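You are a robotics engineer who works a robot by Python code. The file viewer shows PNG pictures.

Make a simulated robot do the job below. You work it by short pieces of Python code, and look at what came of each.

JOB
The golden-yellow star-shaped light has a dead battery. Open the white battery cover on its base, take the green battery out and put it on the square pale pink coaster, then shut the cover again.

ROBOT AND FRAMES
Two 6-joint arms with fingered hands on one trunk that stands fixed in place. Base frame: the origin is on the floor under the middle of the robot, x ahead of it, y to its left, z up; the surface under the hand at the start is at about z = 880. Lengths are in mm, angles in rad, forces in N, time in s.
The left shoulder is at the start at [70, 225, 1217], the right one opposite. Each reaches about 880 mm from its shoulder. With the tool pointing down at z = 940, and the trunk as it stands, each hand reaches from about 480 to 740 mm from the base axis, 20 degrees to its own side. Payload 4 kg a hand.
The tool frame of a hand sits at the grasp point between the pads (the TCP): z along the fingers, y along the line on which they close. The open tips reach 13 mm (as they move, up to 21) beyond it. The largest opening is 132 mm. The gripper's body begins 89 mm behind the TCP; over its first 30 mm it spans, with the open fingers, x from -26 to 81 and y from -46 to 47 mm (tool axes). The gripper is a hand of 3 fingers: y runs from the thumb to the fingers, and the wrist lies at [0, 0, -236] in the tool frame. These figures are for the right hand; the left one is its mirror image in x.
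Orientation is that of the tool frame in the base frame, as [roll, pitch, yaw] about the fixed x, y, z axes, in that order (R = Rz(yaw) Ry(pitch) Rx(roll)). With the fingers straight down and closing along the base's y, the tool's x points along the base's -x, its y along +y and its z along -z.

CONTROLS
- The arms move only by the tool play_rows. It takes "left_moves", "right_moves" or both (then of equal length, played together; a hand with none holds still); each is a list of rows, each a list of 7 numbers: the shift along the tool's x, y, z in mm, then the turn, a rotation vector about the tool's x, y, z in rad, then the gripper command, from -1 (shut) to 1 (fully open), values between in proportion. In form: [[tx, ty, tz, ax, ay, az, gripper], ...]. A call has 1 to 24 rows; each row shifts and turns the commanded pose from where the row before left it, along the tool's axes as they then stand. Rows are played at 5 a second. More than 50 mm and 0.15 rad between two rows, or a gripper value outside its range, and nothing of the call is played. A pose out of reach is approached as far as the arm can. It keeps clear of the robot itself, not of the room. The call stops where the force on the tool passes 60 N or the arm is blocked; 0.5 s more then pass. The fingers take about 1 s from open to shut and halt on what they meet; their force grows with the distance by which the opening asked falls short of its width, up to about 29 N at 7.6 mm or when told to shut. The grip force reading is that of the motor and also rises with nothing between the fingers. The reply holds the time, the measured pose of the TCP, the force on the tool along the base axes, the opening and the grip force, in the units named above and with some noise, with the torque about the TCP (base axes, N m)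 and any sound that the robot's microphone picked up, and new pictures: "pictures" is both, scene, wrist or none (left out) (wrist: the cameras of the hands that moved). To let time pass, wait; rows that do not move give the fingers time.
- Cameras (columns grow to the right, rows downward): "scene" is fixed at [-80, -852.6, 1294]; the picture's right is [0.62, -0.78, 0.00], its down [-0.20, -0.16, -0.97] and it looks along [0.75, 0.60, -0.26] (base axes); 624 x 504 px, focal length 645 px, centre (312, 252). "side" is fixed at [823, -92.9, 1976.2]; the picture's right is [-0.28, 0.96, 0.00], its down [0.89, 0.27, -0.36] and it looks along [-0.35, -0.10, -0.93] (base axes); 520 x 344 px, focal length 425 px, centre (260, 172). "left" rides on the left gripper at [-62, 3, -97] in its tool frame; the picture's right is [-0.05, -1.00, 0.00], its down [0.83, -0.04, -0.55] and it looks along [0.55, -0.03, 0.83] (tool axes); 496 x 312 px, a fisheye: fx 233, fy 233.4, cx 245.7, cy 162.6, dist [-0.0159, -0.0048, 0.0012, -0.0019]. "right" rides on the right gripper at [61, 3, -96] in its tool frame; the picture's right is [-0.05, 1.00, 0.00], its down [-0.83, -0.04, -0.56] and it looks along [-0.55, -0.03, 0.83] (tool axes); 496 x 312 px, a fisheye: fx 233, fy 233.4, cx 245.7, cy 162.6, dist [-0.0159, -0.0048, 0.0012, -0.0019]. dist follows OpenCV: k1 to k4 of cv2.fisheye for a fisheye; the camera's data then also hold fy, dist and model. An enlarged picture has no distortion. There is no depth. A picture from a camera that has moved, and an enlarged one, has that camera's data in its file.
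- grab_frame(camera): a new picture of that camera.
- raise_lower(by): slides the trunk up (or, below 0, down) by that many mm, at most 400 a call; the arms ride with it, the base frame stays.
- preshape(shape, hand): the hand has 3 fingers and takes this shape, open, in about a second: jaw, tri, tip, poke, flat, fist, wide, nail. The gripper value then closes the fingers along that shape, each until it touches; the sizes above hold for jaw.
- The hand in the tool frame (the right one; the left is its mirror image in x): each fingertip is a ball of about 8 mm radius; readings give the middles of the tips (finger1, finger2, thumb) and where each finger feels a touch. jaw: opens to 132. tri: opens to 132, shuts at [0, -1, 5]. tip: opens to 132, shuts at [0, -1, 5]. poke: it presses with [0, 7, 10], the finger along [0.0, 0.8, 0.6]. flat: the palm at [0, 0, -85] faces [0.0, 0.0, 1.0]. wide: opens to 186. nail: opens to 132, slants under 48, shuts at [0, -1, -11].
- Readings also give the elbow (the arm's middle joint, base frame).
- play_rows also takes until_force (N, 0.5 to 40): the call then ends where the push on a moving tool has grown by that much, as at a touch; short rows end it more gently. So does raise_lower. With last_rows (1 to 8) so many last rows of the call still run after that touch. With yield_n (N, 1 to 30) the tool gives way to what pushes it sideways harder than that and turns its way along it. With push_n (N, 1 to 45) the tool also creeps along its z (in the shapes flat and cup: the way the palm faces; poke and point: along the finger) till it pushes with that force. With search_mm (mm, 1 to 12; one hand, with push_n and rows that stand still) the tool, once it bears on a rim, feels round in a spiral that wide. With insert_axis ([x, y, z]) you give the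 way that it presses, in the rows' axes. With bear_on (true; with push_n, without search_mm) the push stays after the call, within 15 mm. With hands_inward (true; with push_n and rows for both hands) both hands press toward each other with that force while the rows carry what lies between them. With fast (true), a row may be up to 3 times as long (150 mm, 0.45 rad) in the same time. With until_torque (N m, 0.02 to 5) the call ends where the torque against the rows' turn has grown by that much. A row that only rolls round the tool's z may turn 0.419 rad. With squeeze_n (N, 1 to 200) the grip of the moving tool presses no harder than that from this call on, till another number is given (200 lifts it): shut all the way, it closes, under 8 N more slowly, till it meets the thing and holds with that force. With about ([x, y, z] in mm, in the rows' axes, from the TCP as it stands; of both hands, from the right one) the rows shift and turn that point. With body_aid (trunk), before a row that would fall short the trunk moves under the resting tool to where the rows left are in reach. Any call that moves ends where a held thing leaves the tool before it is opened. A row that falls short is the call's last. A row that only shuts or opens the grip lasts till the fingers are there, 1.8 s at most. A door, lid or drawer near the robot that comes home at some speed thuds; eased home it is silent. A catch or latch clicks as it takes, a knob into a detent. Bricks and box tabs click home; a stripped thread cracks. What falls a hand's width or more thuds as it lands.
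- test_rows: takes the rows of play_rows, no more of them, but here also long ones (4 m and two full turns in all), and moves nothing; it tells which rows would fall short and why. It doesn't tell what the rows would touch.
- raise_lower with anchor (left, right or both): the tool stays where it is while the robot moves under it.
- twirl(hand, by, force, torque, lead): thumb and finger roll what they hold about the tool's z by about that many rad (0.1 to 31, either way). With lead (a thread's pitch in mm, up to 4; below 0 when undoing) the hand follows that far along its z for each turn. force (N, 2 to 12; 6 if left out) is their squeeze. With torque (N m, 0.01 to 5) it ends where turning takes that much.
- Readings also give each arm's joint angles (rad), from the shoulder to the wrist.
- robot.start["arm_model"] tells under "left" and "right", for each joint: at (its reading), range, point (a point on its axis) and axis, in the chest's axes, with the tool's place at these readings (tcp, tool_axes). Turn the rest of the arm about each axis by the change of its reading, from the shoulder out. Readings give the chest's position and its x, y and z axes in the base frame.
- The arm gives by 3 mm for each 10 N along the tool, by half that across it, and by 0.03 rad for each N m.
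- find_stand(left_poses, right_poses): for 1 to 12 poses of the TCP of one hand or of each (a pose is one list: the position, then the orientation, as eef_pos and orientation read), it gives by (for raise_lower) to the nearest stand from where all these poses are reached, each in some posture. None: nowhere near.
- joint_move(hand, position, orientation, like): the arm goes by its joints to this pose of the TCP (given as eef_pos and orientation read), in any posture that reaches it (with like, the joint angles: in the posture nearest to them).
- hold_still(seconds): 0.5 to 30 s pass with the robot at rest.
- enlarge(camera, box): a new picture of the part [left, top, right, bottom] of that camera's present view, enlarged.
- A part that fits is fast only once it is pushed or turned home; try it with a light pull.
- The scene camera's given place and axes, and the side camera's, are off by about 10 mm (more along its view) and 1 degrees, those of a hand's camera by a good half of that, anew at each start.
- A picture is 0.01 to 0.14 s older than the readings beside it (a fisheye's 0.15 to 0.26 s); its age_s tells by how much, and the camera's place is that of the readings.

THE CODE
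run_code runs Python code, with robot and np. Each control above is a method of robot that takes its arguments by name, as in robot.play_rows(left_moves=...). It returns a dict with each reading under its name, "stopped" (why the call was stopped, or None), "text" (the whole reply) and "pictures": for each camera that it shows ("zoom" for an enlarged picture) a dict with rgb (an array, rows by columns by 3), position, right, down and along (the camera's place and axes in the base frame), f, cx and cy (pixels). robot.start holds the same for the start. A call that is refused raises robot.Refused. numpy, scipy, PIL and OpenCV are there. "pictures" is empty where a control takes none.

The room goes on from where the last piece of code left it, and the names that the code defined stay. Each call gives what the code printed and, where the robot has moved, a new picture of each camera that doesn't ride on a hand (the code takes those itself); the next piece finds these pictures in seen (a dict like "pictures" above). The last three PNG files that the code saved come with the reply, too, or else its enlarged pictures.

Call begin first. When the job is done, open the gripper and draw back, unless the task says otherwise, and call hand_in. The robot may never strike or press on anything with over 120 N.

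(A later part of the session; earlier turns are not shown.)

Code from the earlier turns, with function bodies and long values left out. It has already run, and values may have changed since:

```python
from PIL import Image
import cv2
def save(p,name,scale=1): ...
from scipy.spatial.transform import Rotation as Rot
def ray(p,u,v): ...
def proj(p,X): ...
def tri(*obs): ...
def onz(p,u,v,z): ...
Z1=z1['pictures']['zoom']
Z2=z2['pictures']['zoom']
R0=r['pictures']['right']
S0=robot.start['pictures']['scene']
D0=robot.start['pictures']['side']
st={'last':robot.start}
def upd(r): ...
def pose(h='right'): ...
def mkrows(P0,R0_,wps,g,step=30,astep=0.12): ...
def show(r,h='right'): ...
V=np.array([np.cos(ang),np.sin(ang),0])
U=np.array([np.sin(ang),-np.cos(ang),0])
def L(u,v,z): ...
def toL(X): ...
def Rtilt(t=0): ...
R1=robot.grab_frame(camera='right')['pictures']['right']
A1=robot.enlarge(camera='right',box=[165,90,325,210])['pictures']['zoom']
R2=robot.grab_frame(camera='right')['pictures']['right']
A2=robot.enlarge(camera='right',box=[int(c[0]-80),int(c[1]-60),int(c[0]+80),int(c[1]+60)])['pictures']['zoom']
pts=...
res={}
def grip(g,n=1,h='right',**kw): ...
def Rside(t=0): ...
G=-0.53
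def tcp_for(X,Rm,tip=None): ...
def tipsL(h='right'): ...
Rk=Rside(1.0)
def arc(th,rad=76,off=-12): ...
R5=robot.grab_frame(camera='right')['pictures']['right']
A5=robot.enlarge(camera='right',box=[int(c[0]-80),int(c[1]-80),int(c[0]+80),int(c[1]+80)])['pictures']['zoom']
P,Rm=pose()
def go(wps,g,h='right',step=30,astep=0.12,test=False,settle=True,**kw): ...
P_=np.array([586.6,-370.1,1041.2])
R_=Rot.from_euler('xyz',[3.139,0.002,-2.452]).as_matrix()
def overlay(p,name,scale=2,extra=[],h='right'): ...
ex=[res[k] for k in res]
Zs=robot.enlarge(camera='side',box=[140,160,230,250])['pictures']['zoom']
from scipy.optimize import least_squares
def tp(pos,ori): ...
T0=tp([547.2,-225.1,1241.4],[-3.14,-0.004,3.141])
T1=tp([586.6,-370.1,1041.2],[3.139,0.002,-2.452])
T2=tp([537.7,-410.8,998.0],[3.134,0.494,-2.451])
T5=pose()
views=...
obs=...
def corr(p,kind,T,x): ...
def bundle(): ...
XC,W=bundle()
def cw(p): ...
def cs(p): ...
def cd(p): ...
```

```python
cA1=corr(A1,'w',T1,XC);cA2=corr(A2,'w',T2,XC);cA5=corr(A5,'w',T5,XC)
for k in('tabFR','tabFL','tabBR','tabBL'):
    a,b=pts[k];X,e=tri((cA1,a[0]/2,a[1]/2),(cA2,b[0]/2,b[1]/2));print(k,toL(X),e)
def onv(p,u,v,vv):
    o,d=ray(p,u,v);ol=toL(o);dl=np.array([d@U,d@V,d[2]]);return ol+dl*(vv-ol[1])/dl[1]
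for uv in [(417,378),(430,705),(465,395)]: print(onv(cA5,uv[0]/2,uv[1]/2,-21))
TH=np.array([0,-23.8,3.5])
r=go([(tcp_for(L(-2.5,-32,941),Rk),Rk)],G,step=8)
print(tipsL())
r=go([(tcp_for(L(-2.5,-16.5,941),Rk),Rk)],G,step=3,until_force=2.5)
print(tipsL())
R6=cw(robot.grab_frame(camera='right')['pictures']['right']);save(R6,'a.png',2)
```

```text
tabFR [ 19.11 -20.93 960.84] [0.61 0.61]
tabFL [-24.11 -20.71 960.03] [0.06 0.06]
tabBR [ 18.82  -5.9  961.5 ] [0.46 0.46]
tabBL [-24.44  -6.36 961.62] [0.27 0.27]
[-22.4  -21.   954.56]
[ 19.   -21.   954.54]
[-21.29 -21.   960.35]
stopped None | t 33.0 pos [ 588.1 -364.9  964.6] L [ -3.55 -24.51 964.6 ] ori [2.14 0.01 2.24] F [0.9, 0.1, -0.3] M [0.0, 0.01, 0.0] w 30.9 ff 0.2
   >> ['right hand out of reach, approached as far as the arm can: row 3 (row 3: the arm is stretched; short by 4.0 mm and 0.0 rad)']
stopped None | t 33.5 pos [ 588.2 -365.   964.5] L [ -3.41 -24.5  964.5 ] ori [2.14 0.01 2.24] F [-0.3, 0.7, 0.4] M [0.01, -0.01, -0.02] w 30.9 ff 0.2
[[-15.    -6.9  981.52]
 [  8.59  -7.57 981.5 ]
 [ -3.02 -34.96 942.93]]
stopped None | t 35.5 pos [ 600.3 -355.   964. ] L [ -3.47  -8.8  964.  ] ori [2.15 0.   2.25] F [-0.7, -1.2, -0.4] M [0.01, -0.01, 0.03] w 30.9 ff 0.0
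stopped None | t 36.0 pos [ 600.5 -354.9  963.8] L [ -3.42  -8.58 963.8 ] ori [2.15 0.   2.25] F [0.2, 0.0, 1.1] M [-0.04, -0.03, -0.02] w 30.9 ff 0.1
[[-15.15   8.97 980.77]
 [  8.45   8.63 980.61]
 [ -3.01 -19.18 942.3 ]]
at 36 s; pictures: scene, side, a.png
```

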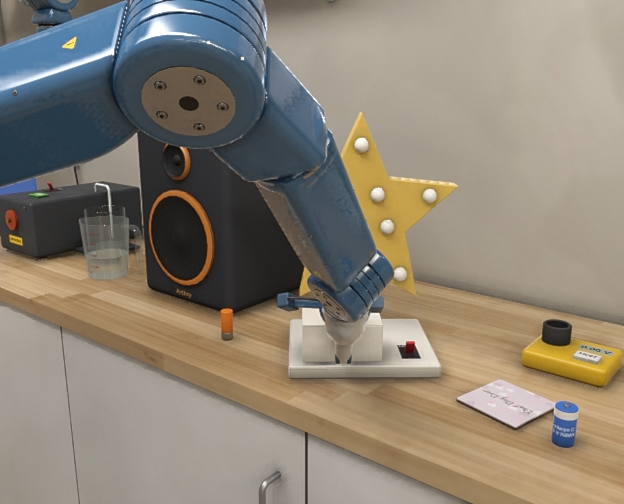

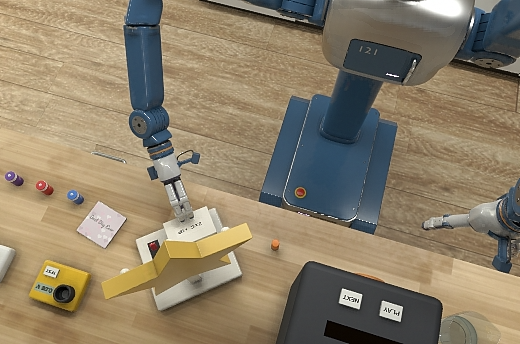

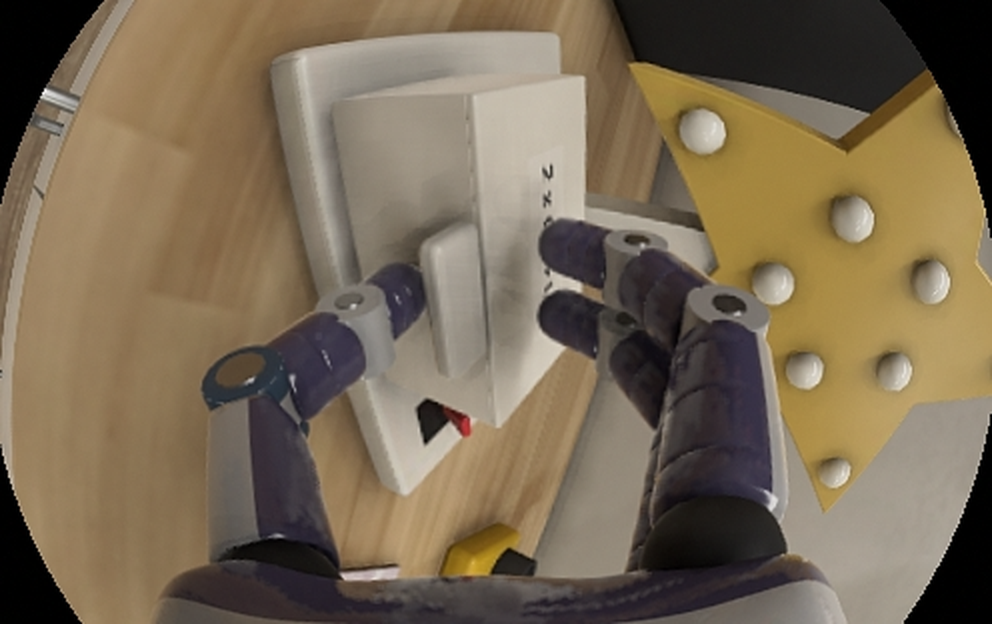

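```python
AM=robot.start['arm_model']['right']
def fk(q,ch=None,dz=0):
    l=st['last'];C=np.array(l['chest position'])+[0,0,dz];CA=np.array(l['chest axes']).T
    Rm=np.eye(3);t=np.zeros(3);ptsj=[]
    for i in range(7):
        a=np.array(AM['axis'][i]);p=np.array(AM['point'][i]);ptsj.append(C+CA@(Rm@p+t))
        if np.linalg.norm(a)<0.1: continue
        Q=Rot.from_rotvec(a/np.linalg.norm(a)*(q[i]-AM['at'][i])).as_matrix()
        t=t+Rm@(p-Q@p);Rm=Rm@Q
    return C+CA@(Rm@np.array(AM['tcp'])+t),CA@Rm@np.array(AM['tool_axes']).T,ptsj
q=np.array(st['last']['right_joint angles']);print(q,st['last']['chest position'],st['last']['right_elbow'])
a,b,c=fk(q);print(a,pose()[0],Rot.from_matrix(b.T@pose()[1]).as_rotvec(),c[3])
idx=[0,1,3,4,5,6]
def ik(P,Rm,q0,dz=0):
    def f(x):
        q=np.zeros(7);q[idx]=x;a,b,_=fk(q,dz=dz);return np.r_[a-P,200*Rot.from_matrix(b.T@Rm).as_rotvec()]
    s=least_squares(f,np.array(q0)[idx]);q=np.zeros(7);q[idx]=s.x
    return q,np.linalg.norm(s.fun),np.linalg.svd(s.jac)[1][-1]
HV,HZ=65.,961.
def arc(th,rad=82,off=-10.5,u=-2.5):
    a=np.radians(th+off);return L(u,HV-rad*np.cos(a),HZ+rad*np.sin(a))
for dz in (0,-100,-200,80):
  for t in (1.0,0.8):
    qq=q.copy();print('dz',dz,'t',t)
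    for th in (0,15,30,60,90,110):
        qq,e,sv=ik(tcp_for(arc(th),Rside(t)),Rside(t),qq,dz);print('  ',th,qq,round(e,1),round(sv,1),fk(qq,dz=dz)[2][3])
```

```text
[ 2.45  1.07  0.    1.77  0.76 -0.39 -2.28] [24.4, -0.5, 1216.2] [190.7, -508.5, 1317.8]
[ 583.13 -355.21  974.7 ] [ 600.5 -354.9  963.8] [0.01 0.01 0.01] [ 193.   -508.51 1316.57]
dz 0 t 1.0
   0 [ 2.33  0.93  0.    1.68  0.97 -0.5  -2.37] 0.0 45.2 [ 231.46 -483.88 1328.28]
   15 [ 2.42  0.97  0.    1.71  0.81 -0.46 -2.23] 0.0 42.5 [ 214.97 -491.08 1333.74]
   30 [ 2.48  0.97  0.    1.72  0.71 -0.44 -2.11] 0.0 41.4 [ 207.2  -491.52 1341.74]
   60 [ 2.51  0.87  0.    1.7   0.75 -0.46 -2.04] 0.0 45.8 [ 217.89 -471.99 1367.08]
   90 [ 2.46  0.7   0.    1.64  0.95 -0.52 -2.08] 0.0 47.8 [ 249.87 -433.86 1388.57]
   110 [ 2.39  0.59  0.    1.59  1.08 -0.56 -2.11] 0.0 47.8 [ 274.96 -405.91 1392.2 ]
dz 0 t 0.8
   0 [ 2.36  0.81  0.    1.67  0.64 -0.41 -1.95] 0.0 43.3 [ 248.37 -459.18 1354.12]
   15 [ 2.43  0.83  0.    1.69  0.48 -0.4  -1.8 ] 0.0 44.8 [ 235.06 -464.03 1362.09]
   30 [ 2.48  0.82  0.    1.69  0.39 -0.41 -1.69] 0.0 46.9 [ 228.99 -462.09 1371.66]
   60 [ 2.51  0.72  0.    1.66  0.43 -0.46 -1.62] 0.0 55.8 [ 237.83 -439.32 1393.88]
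   90 [ 2.46  0.58  0.    1.58  0.6  -0.51 -1.65] 0.0 57.7 [ 264.66 -401.61 1407.56]
   110 [ 2.4   0.48  0.    1.51  0.72 -0.54 -1.67] 0.0 55.1 [ 286.36 -375.64 1406.51]
dz -100 t 1.0
   0 [ 2.68  1.04  0.    1.75  0.26 -0.43 -1.66] 0.0 33.3 [ 171.55 -503.01 1250.2 ]
   15 [ 2.74  1.05  0.    1.75  0.13 -0.45 -1.51] 0.0 32.1 [ 161.48 -504.85 1253.52]
   30 [ 2.77  1.01  0.    1.75  0.12 -0.47 -1.46] 0.0 35.2 [ 160.31 -499.42 1264.79]
   60 [ 2.75  0.86  0.    1.7   0.32 -0.51 -1.52] 0.0 51.6 [ 178.14 -470.44 1299.62]
   90 [ 2.67  0.68  0.    1.62  0.59 -0.56 -1.64] 0.0 63.8 [ 211.39 -429.12 1325.89]
   110 [ 2.6   0.58  0.    1.56  0.75 -0.59 -1.7 ] 0.0 59.6 [ 236.65 -401.97 1332.  ]
dz -100 t 0.8
   0 [ 2.64  0.85  0.    1.7   0.09 -0.48 -1.36] 0.0 46.8 [ 199.28 -467.66 1289.45]
   15 [ 2.69  0.85  0.    1.7   0.02 -0.51 -1.28] 0.0 47.5 [ 190.28 -467.59 1295.87]
   30 [ 2.72  0.82  0.    1.68  0.02 -0.55 -1.24] 0.0 51.5 [ 188.39 -460.72 1305.97]
   60 [ 2.71  0.69  0.    1.62  0.17 -0.61 -1.27] 0.0 66.1 [ 202.2  -431.28 1329.7 ]
   90 [ 2.64  0.54  0.    1.52  0.36 -0.65 -1.32] 0.0 80.0 [ 230.81 -392.76 1343.45]
   110 [ 2.57  0.46  0.    1.45  0.47 -0.67 -1.35] 0.0 74.8 [ 253.2  -368.45 1343.2 ]
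dz -200 t 1.0
   0 [ 2.9   0.99  0.    1.72 -0.03 -0.55 -1.25] 0.0 39.2 [ 142.82 -494.86 1181.68]
   15 [ 2.93  0.97  0.    1.7  -0.04 -0.59 -1.2 ] 0.0 42.0 [ 138.36 -490.85 1189.86]
   30 [ 2.94  0.91  0.    1.68  0.02 -0.62 -1.2 ] 0.0 47.9 [ 140.15 -480.5  1204.09]
   60 [ 2.89  0.76  0.    1.59  0.23 -0.68 -1.27] 0.0 64.9 [ 158.52 -447.   1236.24]
   90 [ 2.79  0.6   0.    1.5   0.44 -0.72 -1.34] 0.0 78.0 [ 189.65 -407.99 1256.57]
   110 [ 2.72  0.51  0.    1.44  0.56 -0.73 -1.38] 0.0 74.6 [ 213.08 -384.41 1260.6 ]
dz -200 t 0.8
   0 [ 2.82  0.78  0.    1.64 -0.04 -0.66 -1.12] 0.0 57.0 [ 170.78 -453.21 1224.35]
   15 [ 2.85  0.76  0.    1.62 -0.04 -0.71 -1.09] 0.0 59.5 [ 165.98 -448.7  1231.37]
   30 [ 2.86  0.72  0.    1.58  0.   -0.75 -1.09] 0.0 63.7 [ 167.05 -438.56 1240.98]
   60 [ 2.82  0.6   0.    1.48  0.14 -0.82 -1.11] 0.0 72.1 [ 183.81 -407.52 1259.73]
   90 [ 2.73  0.47  0.    1.36  0.28 -0.87 -1.13] 0.0 74.0 [ 213.2  -372.67 1267.78]
   110 [ 2.66  0.4   0.    1.28  0.37 -0.88 -1.14] 0.0 72.0 [ 235.28 -352.01 1265.57]
dz 80 t 1.0
   0 [ 2.03  0.79  0.    1.55  1.34 -0.69 -2.66] 0.0 54.6 [ 287.93 -454.92 1369.4 ]
   15 [ 2.11  0.83  0.    1.6   1.25 -0.64 -2.61] 0.0 51.9 [ 272.47 -464.36 1382.31]
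   30 [ 2.18  0.85  0.    1.63  1.19 -0.59 -2.55] 0.0 49.5 [ 262.3  -468.19 1394.02]
   60 [ 2.26  0.8   0.    1.64  1.16 -0.56 -2.45] 0.0 47.2 [ 264.29 -456.55 1415.94]
   90 [ 2.24  0.66  0.    1.59  1.26 -0.59 -2.41] 0.0 47.5 [ 289.53 -424.04 1430.08]
   110 [ 2.19  0.56  0.    1.53  1.35 -0.62 -2.39] 0.0 48.4 [ 311.15 -397.84 1429.35]
dz 80 t 0.8
   0 [ 2.1   0.72  0.    1.57  1.12 -0.49 -2.4 ] 0.0 41.8 [ 295.58 -438.36 1392.75]
   15 [ 2.17  0.75  0.    1.6   1.01 -0.46 -2.3 ] 0.0 41.0 [ 282.13 -445.85 1405.5 ]
   30 [ 2.24  0.76  0.    1.62  0.91 -0.44 -2.2 ] 0.0 41.0 [ 273.9  -447.39 1417.37]
   60 [ 2.29  0.69  0.    1.62  0.85 -0.44 -2.05] 0.0 43.0 [ 276.9  -431.59 1438.44]
   90 [ 2.27  0.56  0.    1.55  0.93 -0.48 -2.  ] 0.0 44.4 [ 299.23 -397.82 1448.94]
   110 [ 2.22  0.47  0.    1.48  1.01 -0.51 -1.98] 0.0 44.6 [ 318.37 -372.6  1445.48]
at 36 s; pictures: none, as the robot has not moved
```

```python
r=go([(tcp_for(L(-2.5,-16,942),Rk),Rk)],G,step=1.5,until_force=2.5)
print(tipsL())
r=go([(tcp_for(L(-2.5,-16,951),Rk),Rk)],G,step=1,until_force=3)
print(tipsL());print(r['text'])
R6=cw(robot.grab_frame(camera='right')['pictures']['right']);overlay(R6,'a.png',2,list(W.values()))
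```

```text
stopped None | t 37.3 pos [ 601.9 -353.2  963.5] L [ -3.84  -6.42 963.5 ] ori [ 2.14 -0.    2.26] F [0.0, -0.2, -0.9] M [-0.01, -0.01, 0.0] w 30.9 ff 0.0
stopped None | t 37.8 pos [ 601.9 -353.2  963.5] L [ -3.84  -6.42 963.5 ] ori [ 2.14 -0.    2.26] F [-1.0, 0.9, 0.4] M [0.01, 0.0, 0.0] w 30.9 ff 0.1
[[-15.56  10.96 980.66]
 [  8.04  10.76 980.33]
 [ -3.53 -16.89 941.93]]
stopped None | t 40.4 pos [ 602.9 -354.8  972.5] L [ -1.97  -6.66 972.5 ] ori [2.14 0.   2.26] F [0.5, -1.5, -1.1] M [0.04, -0.04, 0.0] w 30.8 ff 0.1
    right_touch [None, None, [0.7, -18.9, -4.2]]
stopped None | t 40.9 pos [ 602.9 -354.8  972.5] L [ -1.97  -6.66 972.5 ] ori [2.14 0.   2.26] F [0.0, 0.6, -0.4] M [0.0, 0.01, -0.03] w 30.8 ff 0.0
    right_touch [None, None, [-0.6, -19.2, -3.8]]
[[-13.81  10.63 989.67]
 [  9.79  10.47 989.46]
 [ -1.52 -17.05 950.89]]
clock: 40.4
left_eef_pos: [547.9, 225.1, 1203.2]
left_orientation: [-3.141, -0.003, 3.142]
left_wrist_force: [0.5, 0.2, -0.3]
left_moment: [-0.01, -0.01, -0.01]
left_width: 132.0
left_finger_force: 0.1
left_shape: jaw
left_fingertips: [[-12.0, 74.5, 5.0], [12.8, 73.3, 5.5], [-0.2, -75.5, 3.5]]
left_joint angles: [2.798, 0.0, 0.0, 1.511, 0.0, -1.271, 1.571]
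left_elbow: [205.5, 224.9, 1511.1]
right_eef_pos: [602.9, -354.8, 972.5]
right_orientation: [2.14, 0.002, 2.258]
right_wrist_force: [0.5, -1.5, -1.1]
right_moment: [0.04, -0.04, 0.0]
right_width: 30.8
right_finger_force: 0.1
right_shape: jaw
right_fingertips: [[11.8, 23.8, 5.3], [-11.8, 23.5, 5.3], [-0.4, -23.8, 2.9]]
right_touch: [-, -, [0.7, -18.9, -4.2]]
right_joint angles: [2.473, 1.082, 0.0, 1.768, 0.698, -0.398, -2.224]
right_elbow: [185.5, -510.3, 1317.6]
right joints allow a turn about the tool's z of: [5.236, -0.698]
trunk travel left (down, up): [-750.0, 90.0]
chest position: [24.5, -0.5, 1216.2]
chest axes: [[0.9998, 0.0, -0.0192], [0.0, 1.0, 0.0001], [0.0192, -0.0001, 0.9998]]
at 41 s; pictures: scene, side, a.png
```

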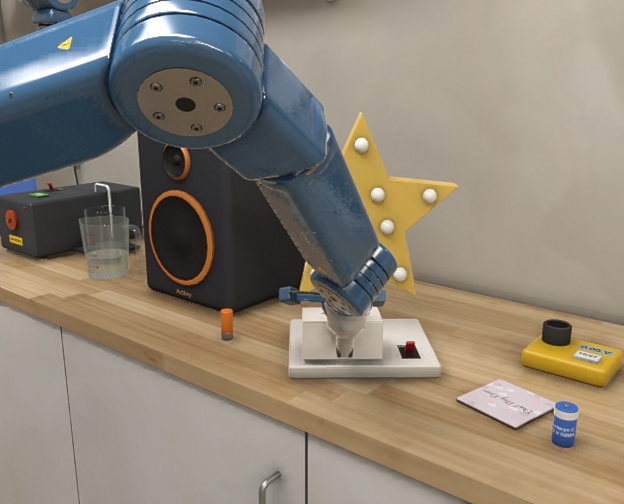

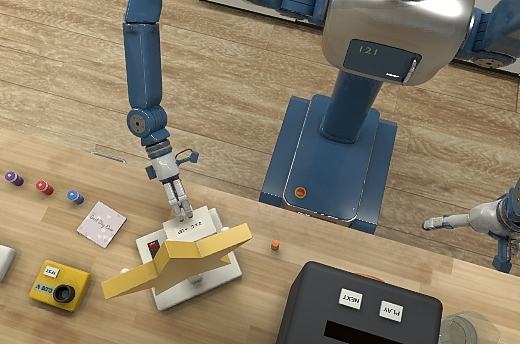

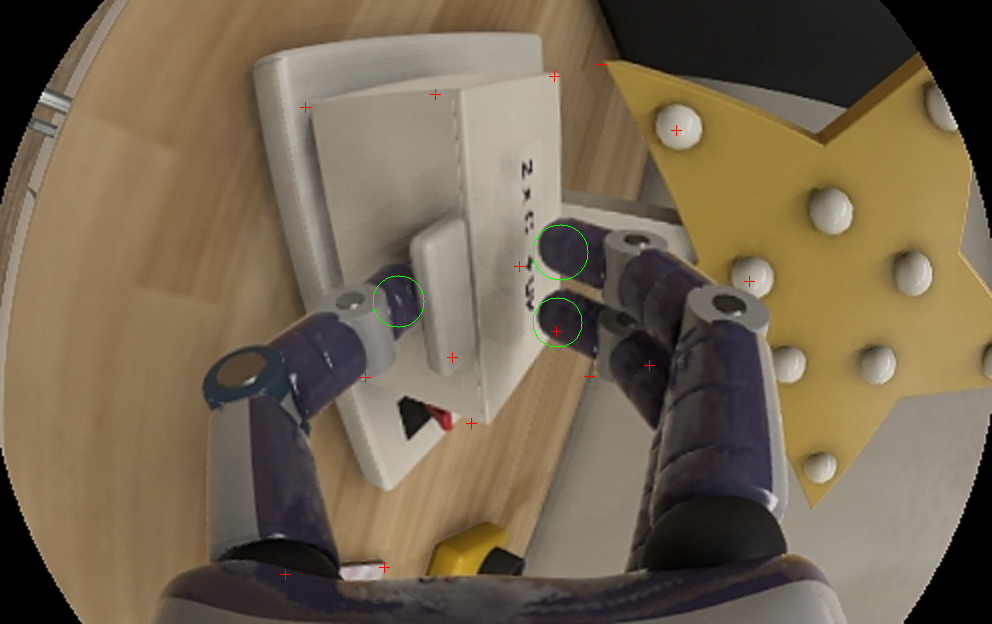

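```python
Zb=robot.enlarge(camera='scene',box=[270,280,460,400])['pictures']['zoom'];
im=np.vstack([Z1['rgb'][100:420],Zb['rgb'][100:420]]);Image.fromarray(im.astype('uint8')).resize((936,960),Image.LANCZOS).save('a.png')
A6=cw(robot.enlarge(camera='right',box=[120,10,300,190])['pictures']['zoom']);overlay(A6,'b.png',2,list(W.values()))
```

```text
at 41 s; pictures: a.png, b.png
```

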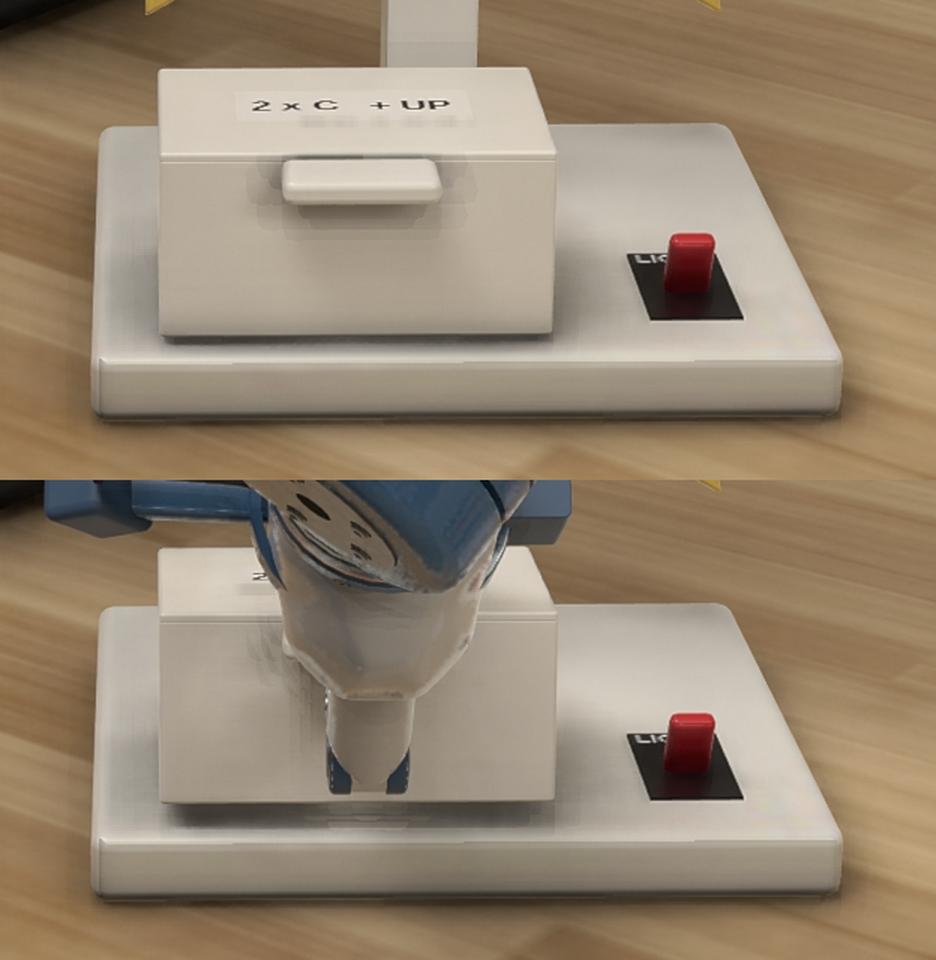

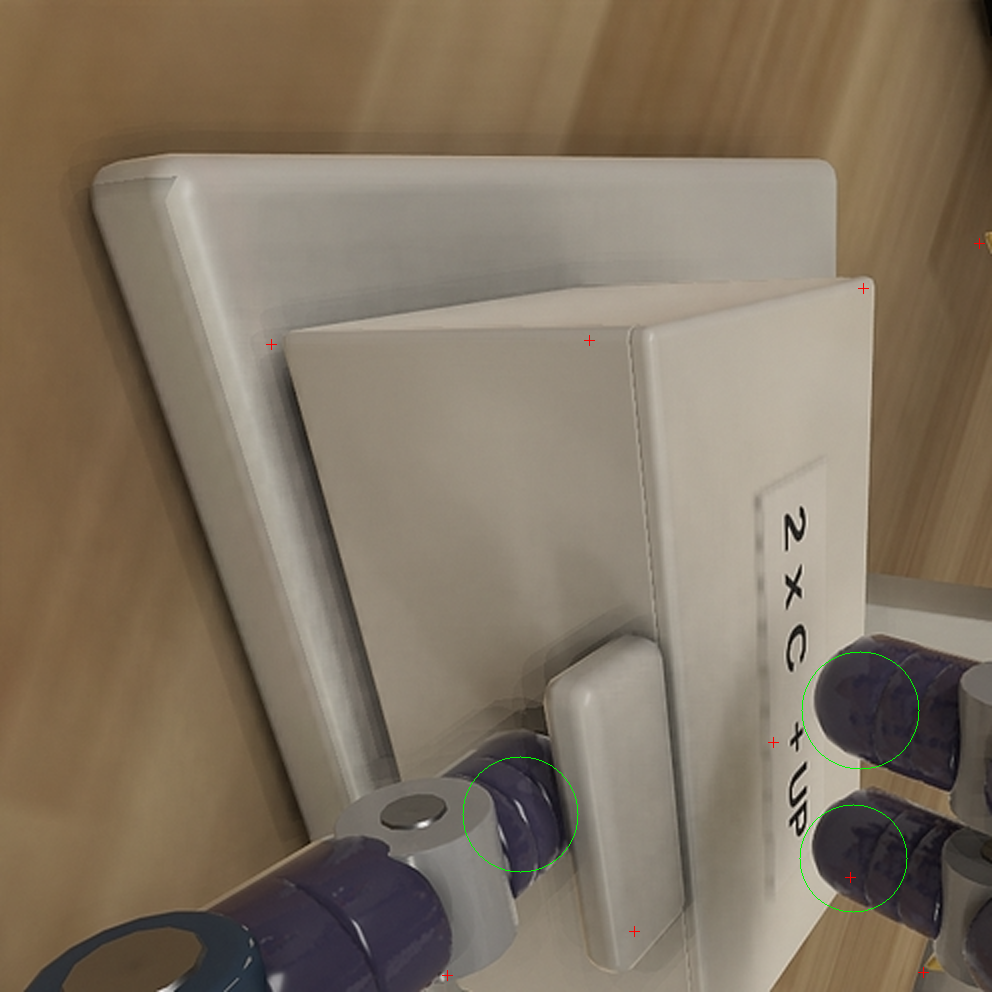

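```python
P,Rm=pose()
def onx(p,u,v,x):
    o,d=ray(p,u,v);o=Rm.T@(o-P);d=Rm.T@d;return o+d*(x-o[0])/d[0]
tj2=onx(R6,349/2,300/2,9);tj1=onx(R6,238/2,372/2,11);fj2=onx(R6,636/2,240/2,21);fj1=onx(R6,729/2,305/2,23)
print(tj2,tj1,fj2,fj1)
thumb=[((-23.8,3.5),8),(tj2[1:],9.5),(tj1[1:],12),((-28,-88),12)]
fing=[((23.5,5.3),8),(fj2[1:],9.5),(fj1[1:],12),((28,-88),12)]
def hood2d(th):
    a=np.radians(th);Q=np.array([[np.cos(a),np.sin(a)],[-np.sin(a),np.cos(a)]])
    pl=np.array([[0,2],[-70,2],[-70,0],[-86,0],[-86,-7.5],[-70,-7.5],[-70,-54],[0,-54]])
    return pl@Q.T+[HV,HZ]
def draw(th,t,ax0):
    im=np.full((500,500,3),255,np.uint8);f=lambda p:(int((p[0]+110)*2),int((1140-p[1])*2))
    cv2.polylines(im,[np.array([f(p) for p in hood2d(th)])],True,(0,0,0),1)
    cv2.line(im,f((119,963)),f((119,1200)),(200,160,0),2);cv2.line(im,f((103,990)),f((103,1200)),(200,160,0),1)
    Rr=Rside(t);Pp=tcp_for(arc(th),Rr)
    for ch,col in((thumb,(200,0,0)),(fing,(0,0,200))):
        c=[(toL(Pp+Rr@np.array([0,y,z]))[1:],r_) for (y,z),r_ in ch]
        for (a,ra),(b,rb) in zip(c[:-1],c[1:]):
            for s in np.linspace(0,1,6): cv2.circle(im,f(a+(b-a)*s),int(2*(ra+(rb-ra)*s)),col,1)
    cv2.putText(im,f'{th} t={t}',(10,20),0,0.6,(0,0,0))
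    return im
def arc(th,rad=82.5,off=-10.8,u=-2.5):
    a=np.radians(th+off);return L(u,HV-rad*np.cos(a),HZ+rad*np.sin(a))
ims=[draw(th,t,0) for th,t in((4,1.0),(45,0.9),(75,0.75),(90,0.65),(100,0.55),(110,0.45))]
Image.fromarray(np.vstack([np.hstack(ims[:3]),np.hstack(ims[3:])])).save('a.png')
```

```text
[  9.   -33.54 -11.49] [ 11.   -51.52 -44.08] [21.   41.49 -8.69] [ 23.    50.36 -45.04]
at 41 s; pictures: a.png
```

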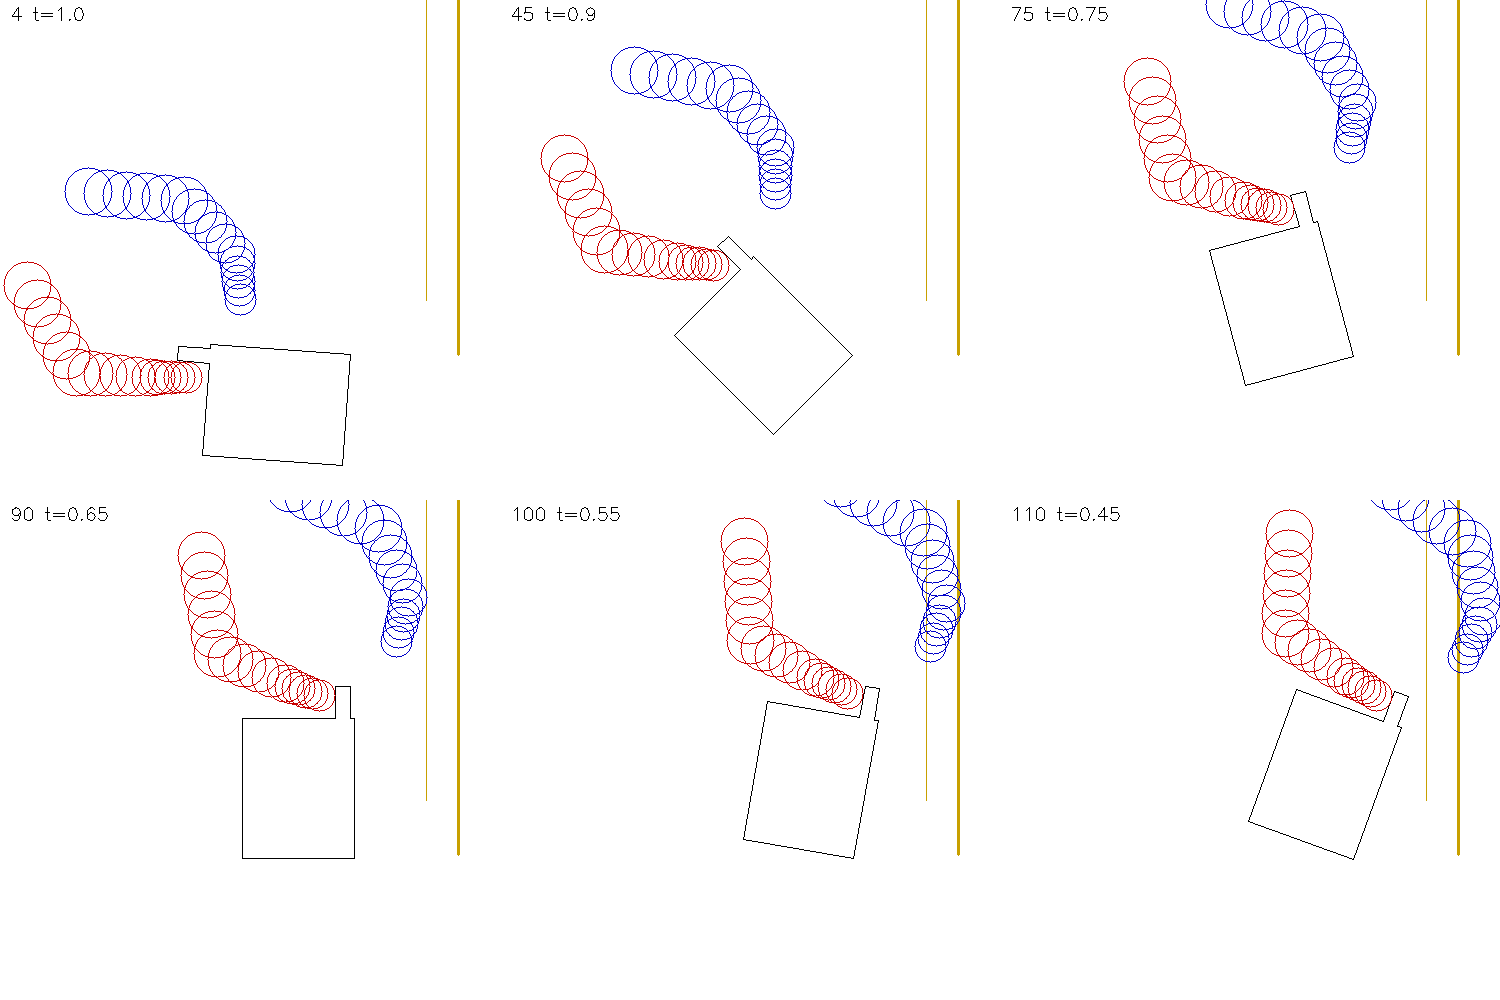

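```python
def tilt_for(th): return float(np.interp(th,[0,45,75,90],[1.0,0.92,0.8,0.72]))
def arcgo(ths,**kw):
    wps=[(tcp_for(arc(th),Rside(tilt_for(th))),Rside(tilt_for(th))) for th in ths]
    r=go(wps,G,step=6,**kw);t=tipsL()[2]
    print('thumb',t,'angle',np.degrees(np.arctan2(t[2]-HZ,HV-t[1]))+10.8,'rad',np.hypot(t[2]-HZ,HV-t[1]));return r
r=arcgo(np.arange(7,46,3),until_force=6)
R7=cw(robot.grab_frame(camera='right')['pictures']['right']);overlay(R7,'a.png',2,list(W.values()))
```

```text
stopped None | t 44.1 pos [ 614.4 -346.  1026. ] L [  -1.48    7.81 1026.  ] ori [2.22 0.   2.26] F [0.3, 0.3, -0.8] M [0.0, -0.02, 0.01] w 30.6 ff 0.2
stopped None | t 44.7 pos [ 614.4 -346.  1026.1] L [  -1.48    7.81 1026.1 ] ori [2.22 0.   2.26] F [0.4, -0.8, -0.3] M [0.0, 0.01, 0.01] w 30.6 ff 0.0
    right_touch [None, None, [0.5, -16.2, 4.5]]
thumb [  -1.71   -4.39 1003.61] angle 42.35410534616145 rad 81.43055003886879
at 45 s; pictures: scene, side, a.png
```

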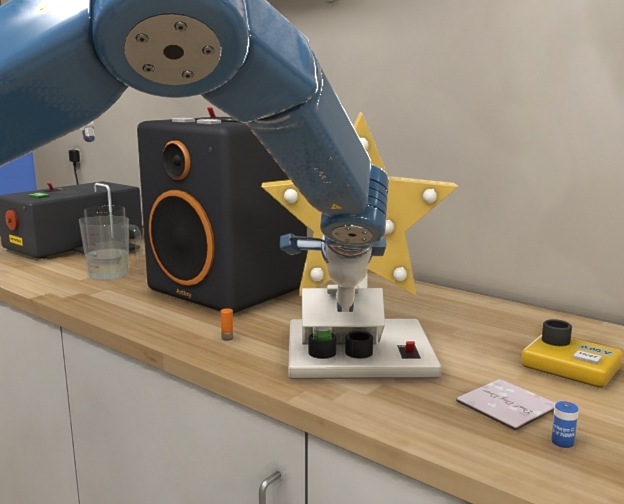

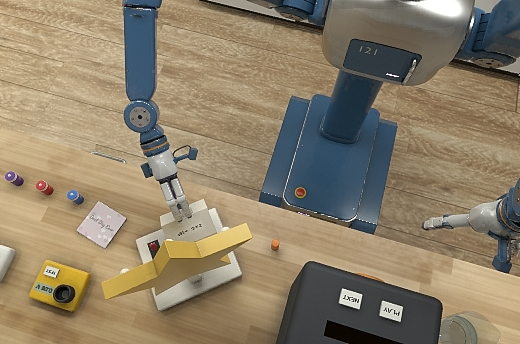

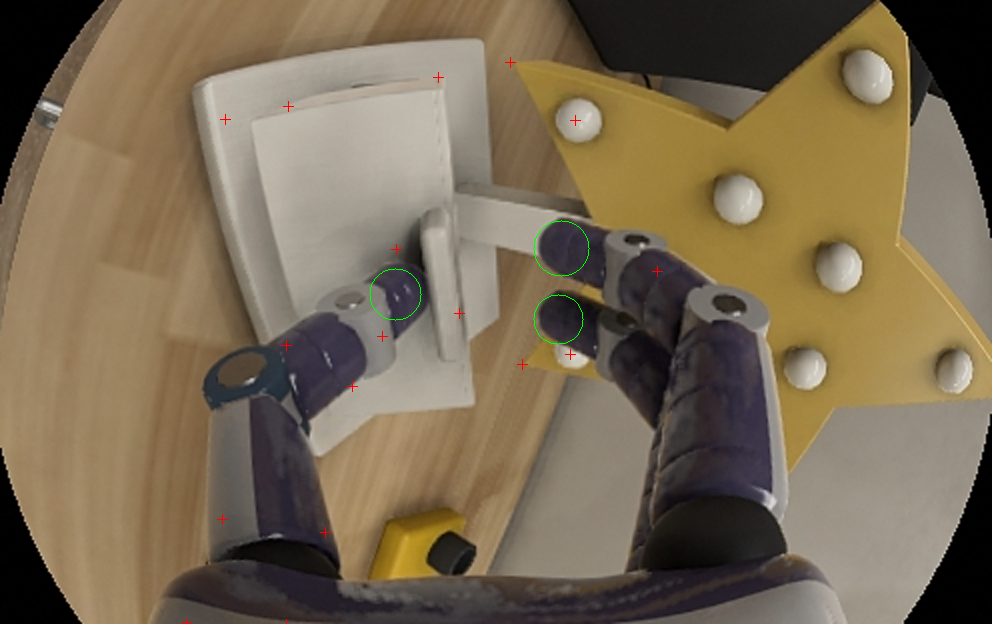

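```python
r=arcgo(np.arange(45,85,3),until_force=4)
print(tipsL())
R7=cw(robot.grab_frame(camera='right')['pictures']['right']);overlay(R7,'a.png',2,list(W.values()))
Zb=robot.enlarge(camera='scene',box=[260,240,460,400])['pictures']['zoom'];save(Zb,'b.png',1.5)
```

```text
stopped None | t 47.9 pos [ 651.  -313.4 1057.4] L [  -3.48   56.78 1057.4 ] ori [ 2.4  -0.    2.26] F [-0.3, -0.1, -0.6] M [-0.03, -0.03, -0.05] w 31.1 ff 0.0
    right_touch [None, None, [-0.4, -16.5, 7.6]]
stopped None | t 48.4 pos [ 650.4 -313.4 1059.5] L [  -3.86   56.32 1059.5 ] ori [ 2.4  -0.    2.26] F [-0.6, 0.5, 0.4] M [0.02, -0.01, 0.0] w 29.2 ff 0.1
    right_touch [None, None, [-0.2, -21.6, 12.2]]
thumb [  -4.07   41.9  1039.89] angle 84.48096349069472 rad 82.20413136581199
[[ -15.65   77.39 1071.79]
 [   7.95   77.17 1071.56]
 [  -4.07   41.9  1039.89]]
at 48 s; pictures: scene, side, a.png, b.png
```

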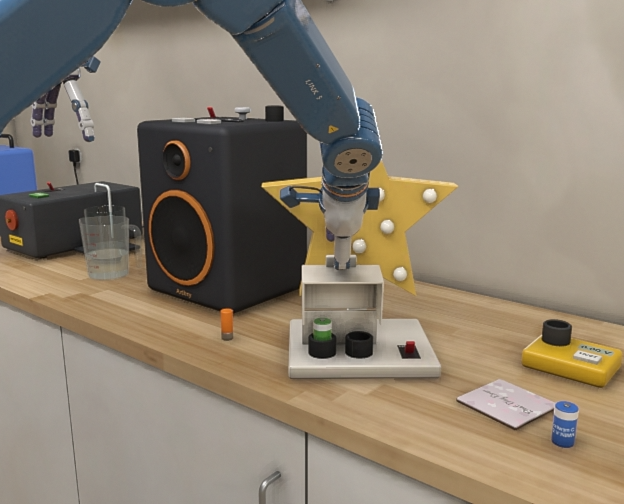

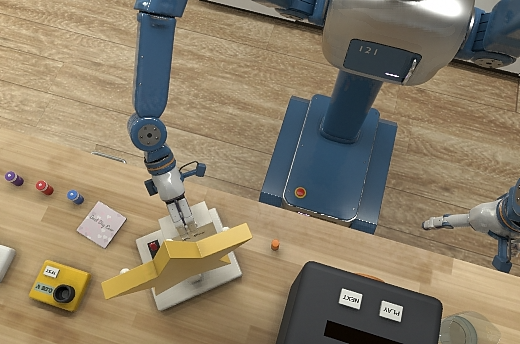

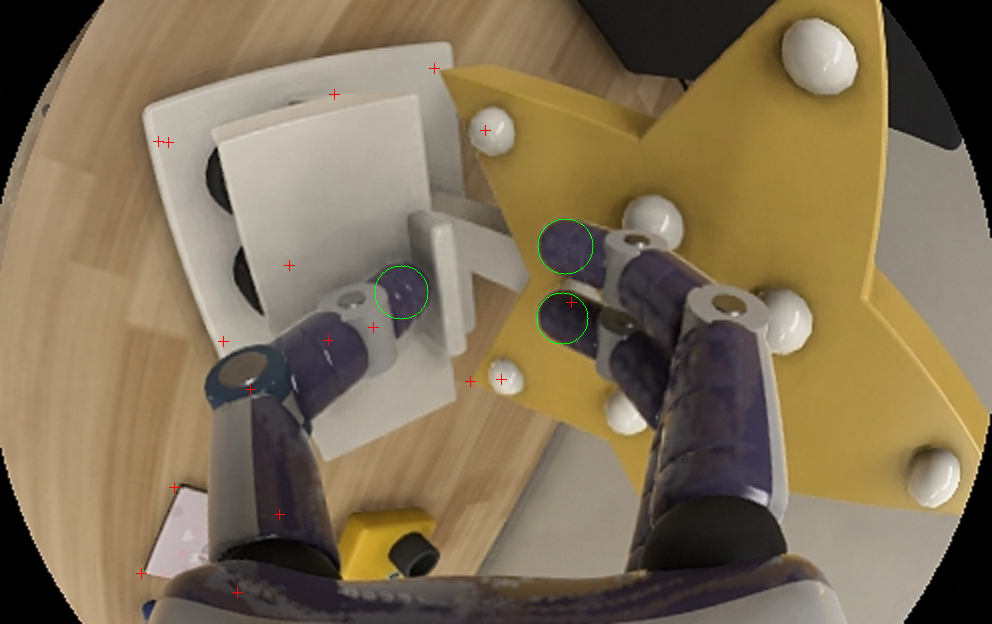

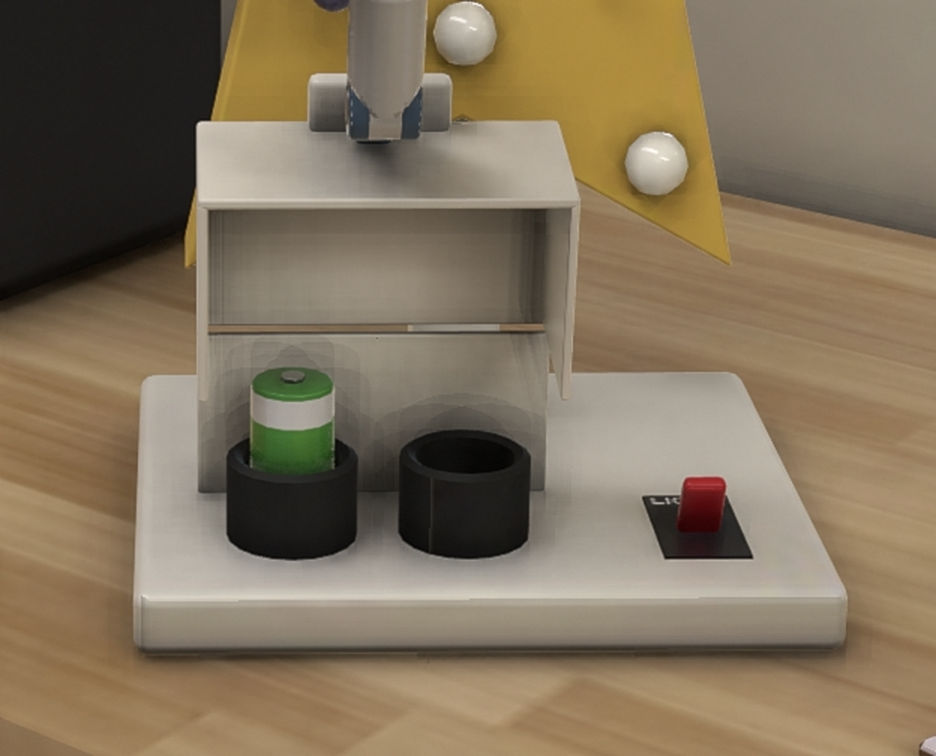

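```python
Rn=pose()[1]
r=go([(tcp_for(L(-3,32,1042),Rn),Rn)],G,step=2)
r=upd(robot.hold_still(seconds=2));show(r)
Zc=robot.enlarge(camera='scene',box=[260,240,460,400])['pictures']['zoom'];save(Zc,'b.png',1.5)
R7=cw(robot.grab_frame(camera='right')['pictures']['right']);overlay(R7,'a.png',2,list(W.values()))
```

```text
stopped None | t 49.9 pos [ 643.  -321.  1059.7] L [  -2.68   45.78 1059.7 ] ori [2.39 0.   2.26] F [0.0, -1.2, -0.2] M [0.01, -0.03, -0.04] w 30.8 ff 0.0
stopped None | t 50.4 pos [ 643.4 -321.5 1059.2] L [  -2.03   45.77 1059.2 ] ori [2.39 0.   2.26] F [0.0, -0.7, -0.5] M [0.02, 0.02, 0.0] w 30.8 ff 0.1
stopped None | t 52.4 pos [ 643.3 -321.5 1059.2] L [  -2.1    45.69 1059.2 ] ori [2.39 0.   2.26] F [0.1, -0.1, -0.3] M [0.0, -0.03, 0.0] w 30.8 ff 0.0
at 52 s; pictures: scene, side, b.png, a.png
```

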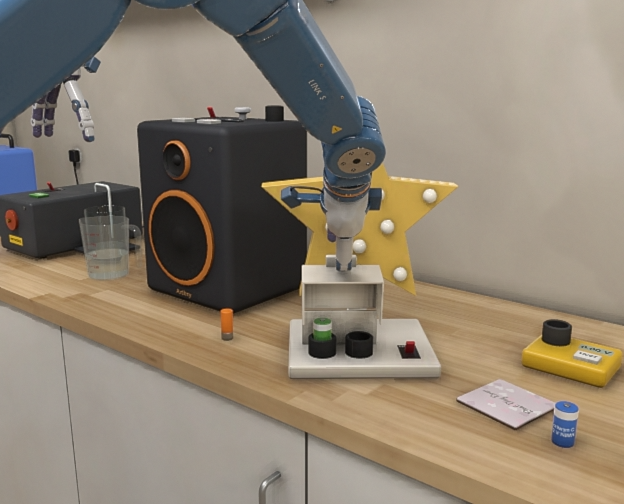

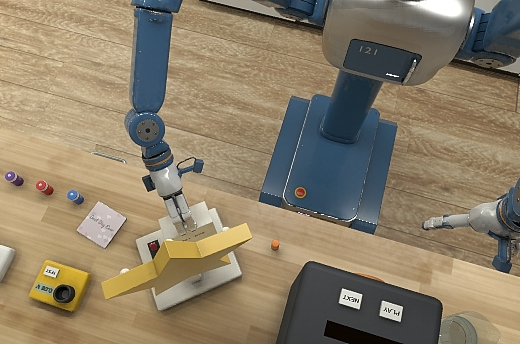

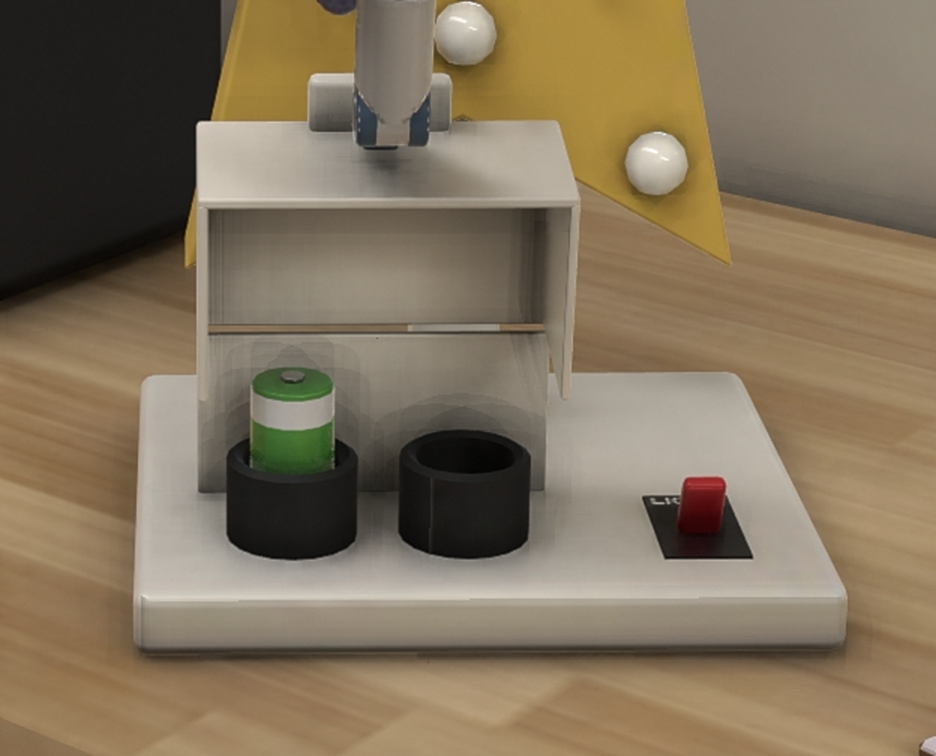

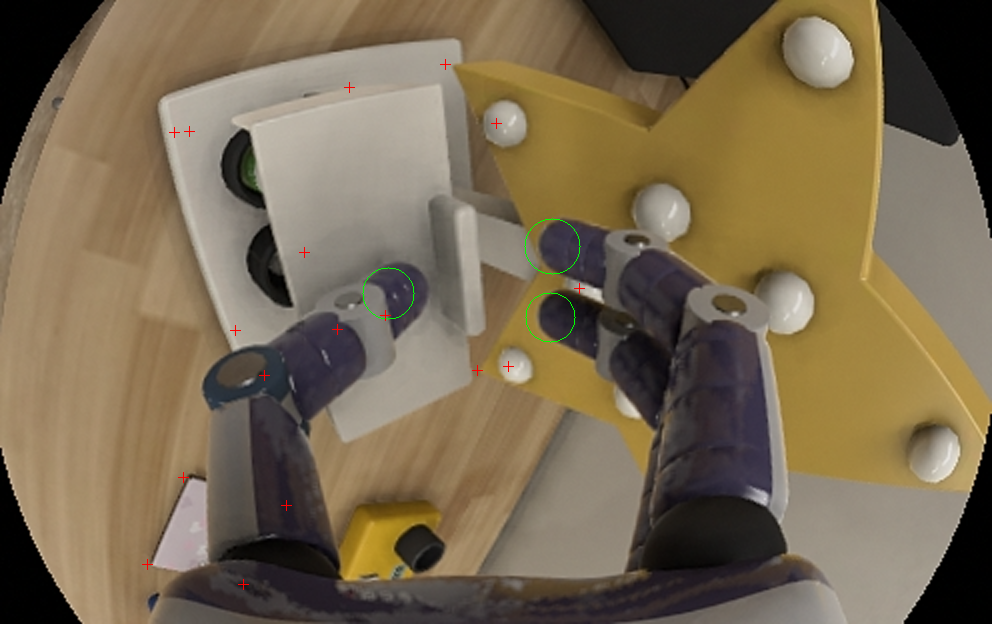

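```python
P,Rm=pose()
def camrel(p,T):
    P,Rm=T;return np.r_[Rm.T@(p['position']-P),Rm.T@p['right'],Rm.T@p['along']]
np.set_printoptions(precision=3)
for p,T in((R0,T0),(R1,T1),(A1,T1),(R2,T2),(A2,T2),(R5,T5),(A5,T5)): print(camrel(p,T))
for i in range(3):
    g=robot.grab_frame(camera='right');print(camrel(g['pictures']['right'],(P,Rm)))
np.set_printoptions(precision=2)
cZc=cs(Zc)
for n,uv,z in [('hold1 bottom front',(292,558),905.5),('hold2 bottom front',(464,556),905.5),('wall L',(199,491),905.5),('wall R',(546,490),905.5)]:
    print(n,toL(onz(cZc,uv[0]/1.5,uv[1]/1.5,z)))
for n,uv in [('bat top',(292,381)),('hold top',(292,456)),('hold2 top',(464,452))]:
    print(n,[onv(cZc,uv[0]/1.5,uv[1]/1.5,vv) for vv in (24,30)])
def onu(p,u,v,uu):
    o,d=ray(p,u,v);ol=toL(o);dl=np.array([d@U,d@V,d[2]]);return ol+dl*(uu-ol[0])/dl[0]
for a,b in [((197,205),(251,125)),((197,122),(441,85)),((580,202),(345,443)),((560,121),(472,378)),((201,401),(232,118))]:
    X,e=tri((cZc,a[0]/1.5,a[1]/1.5),(R7,b[0]/2,b[1]/2));l=toL(X);print(l,e,np.hypot(l[1]-HV,l[2]-HZ),np.degrees(np.arctan2(l[2]-HZ,HV-l[1])))
```

```text
[ 59.684   2.613 -95.466  -0.052   0.999  -0.002  -0.555  -0.027   0.832]
[ 62.263   4.046 -94.215  -0.05    0.999  -0.001  -0.555  -0.027   0.832]
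[ 62.263   4.046 -94.215  -0.05    0.999  -0.001  -0.555  -0.027   0.832]
[ 59.692   3.298 -96.978  -0.052   0.999   0.001  -0.556  -0.03    0.831]
[ 59.692   3.298 -96.978  -0.052   0.999   0.001  -0.556  -0.03    0.831]
[ 59.746   1.247 -94.787  -0.053   0.999  -0.002  -0.553  -0.028   0.832]
[ 59.746   1.247 -94.787  -0.053   0.999  -0.002  -0.553  -0.028   0.832]
[ 61.163   5.755 -96.477  -0.052   0.999   0.002  -0.555  -0.03    0.832]
[ 61.163   5.755 -96.477  -0.052   0.999   0.002  -0.555  -0.03    0.832]
[ 61.163   5.755 -96.477  -0.052   0.999   0.002  -0.555  -0.03    0.832]
hold1 bottom front [-30.53   9.5  905.5 ]
hold2 bottom front [ 22.85  10.97 905.5 ]
wall L [-59.61  61.45 905.5 ]
wall R [ 53.7  62.3 905.5]
bat top [array([-30.61,  24.  , 958.3 ]), array([-30.44,  30.  , 955.97])]
hold top [array([-30.41,  24.  , 933.36]), array([-30.25,  30.  , 930.86])]
hold2 top [array([ 23.21,  24.  , 934.72]), array([ 23.74,  30.  , 932.23])]
[ -59.02    5.36 1021.53] [0.85 0.85] 84.97413176751597 45.428221934896364
[ -59.63   63.34 1030.31] [0.62 0.62] 69.33373443489566 88.62396903156505
[  55.68    6.29 1023.6 ] [1.81 1.81] 85.82097359293115 46.833660244645976
[  55.02   64.61 1030.86] [0.62 0.62] 69.85849778137003 89.68263475121219
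[-58.81  14.17 955.56] [0.09 0.09] 51.124837873631655 -6.112108465534042
at 52 s; pictures: none, as the robot has not moved
```

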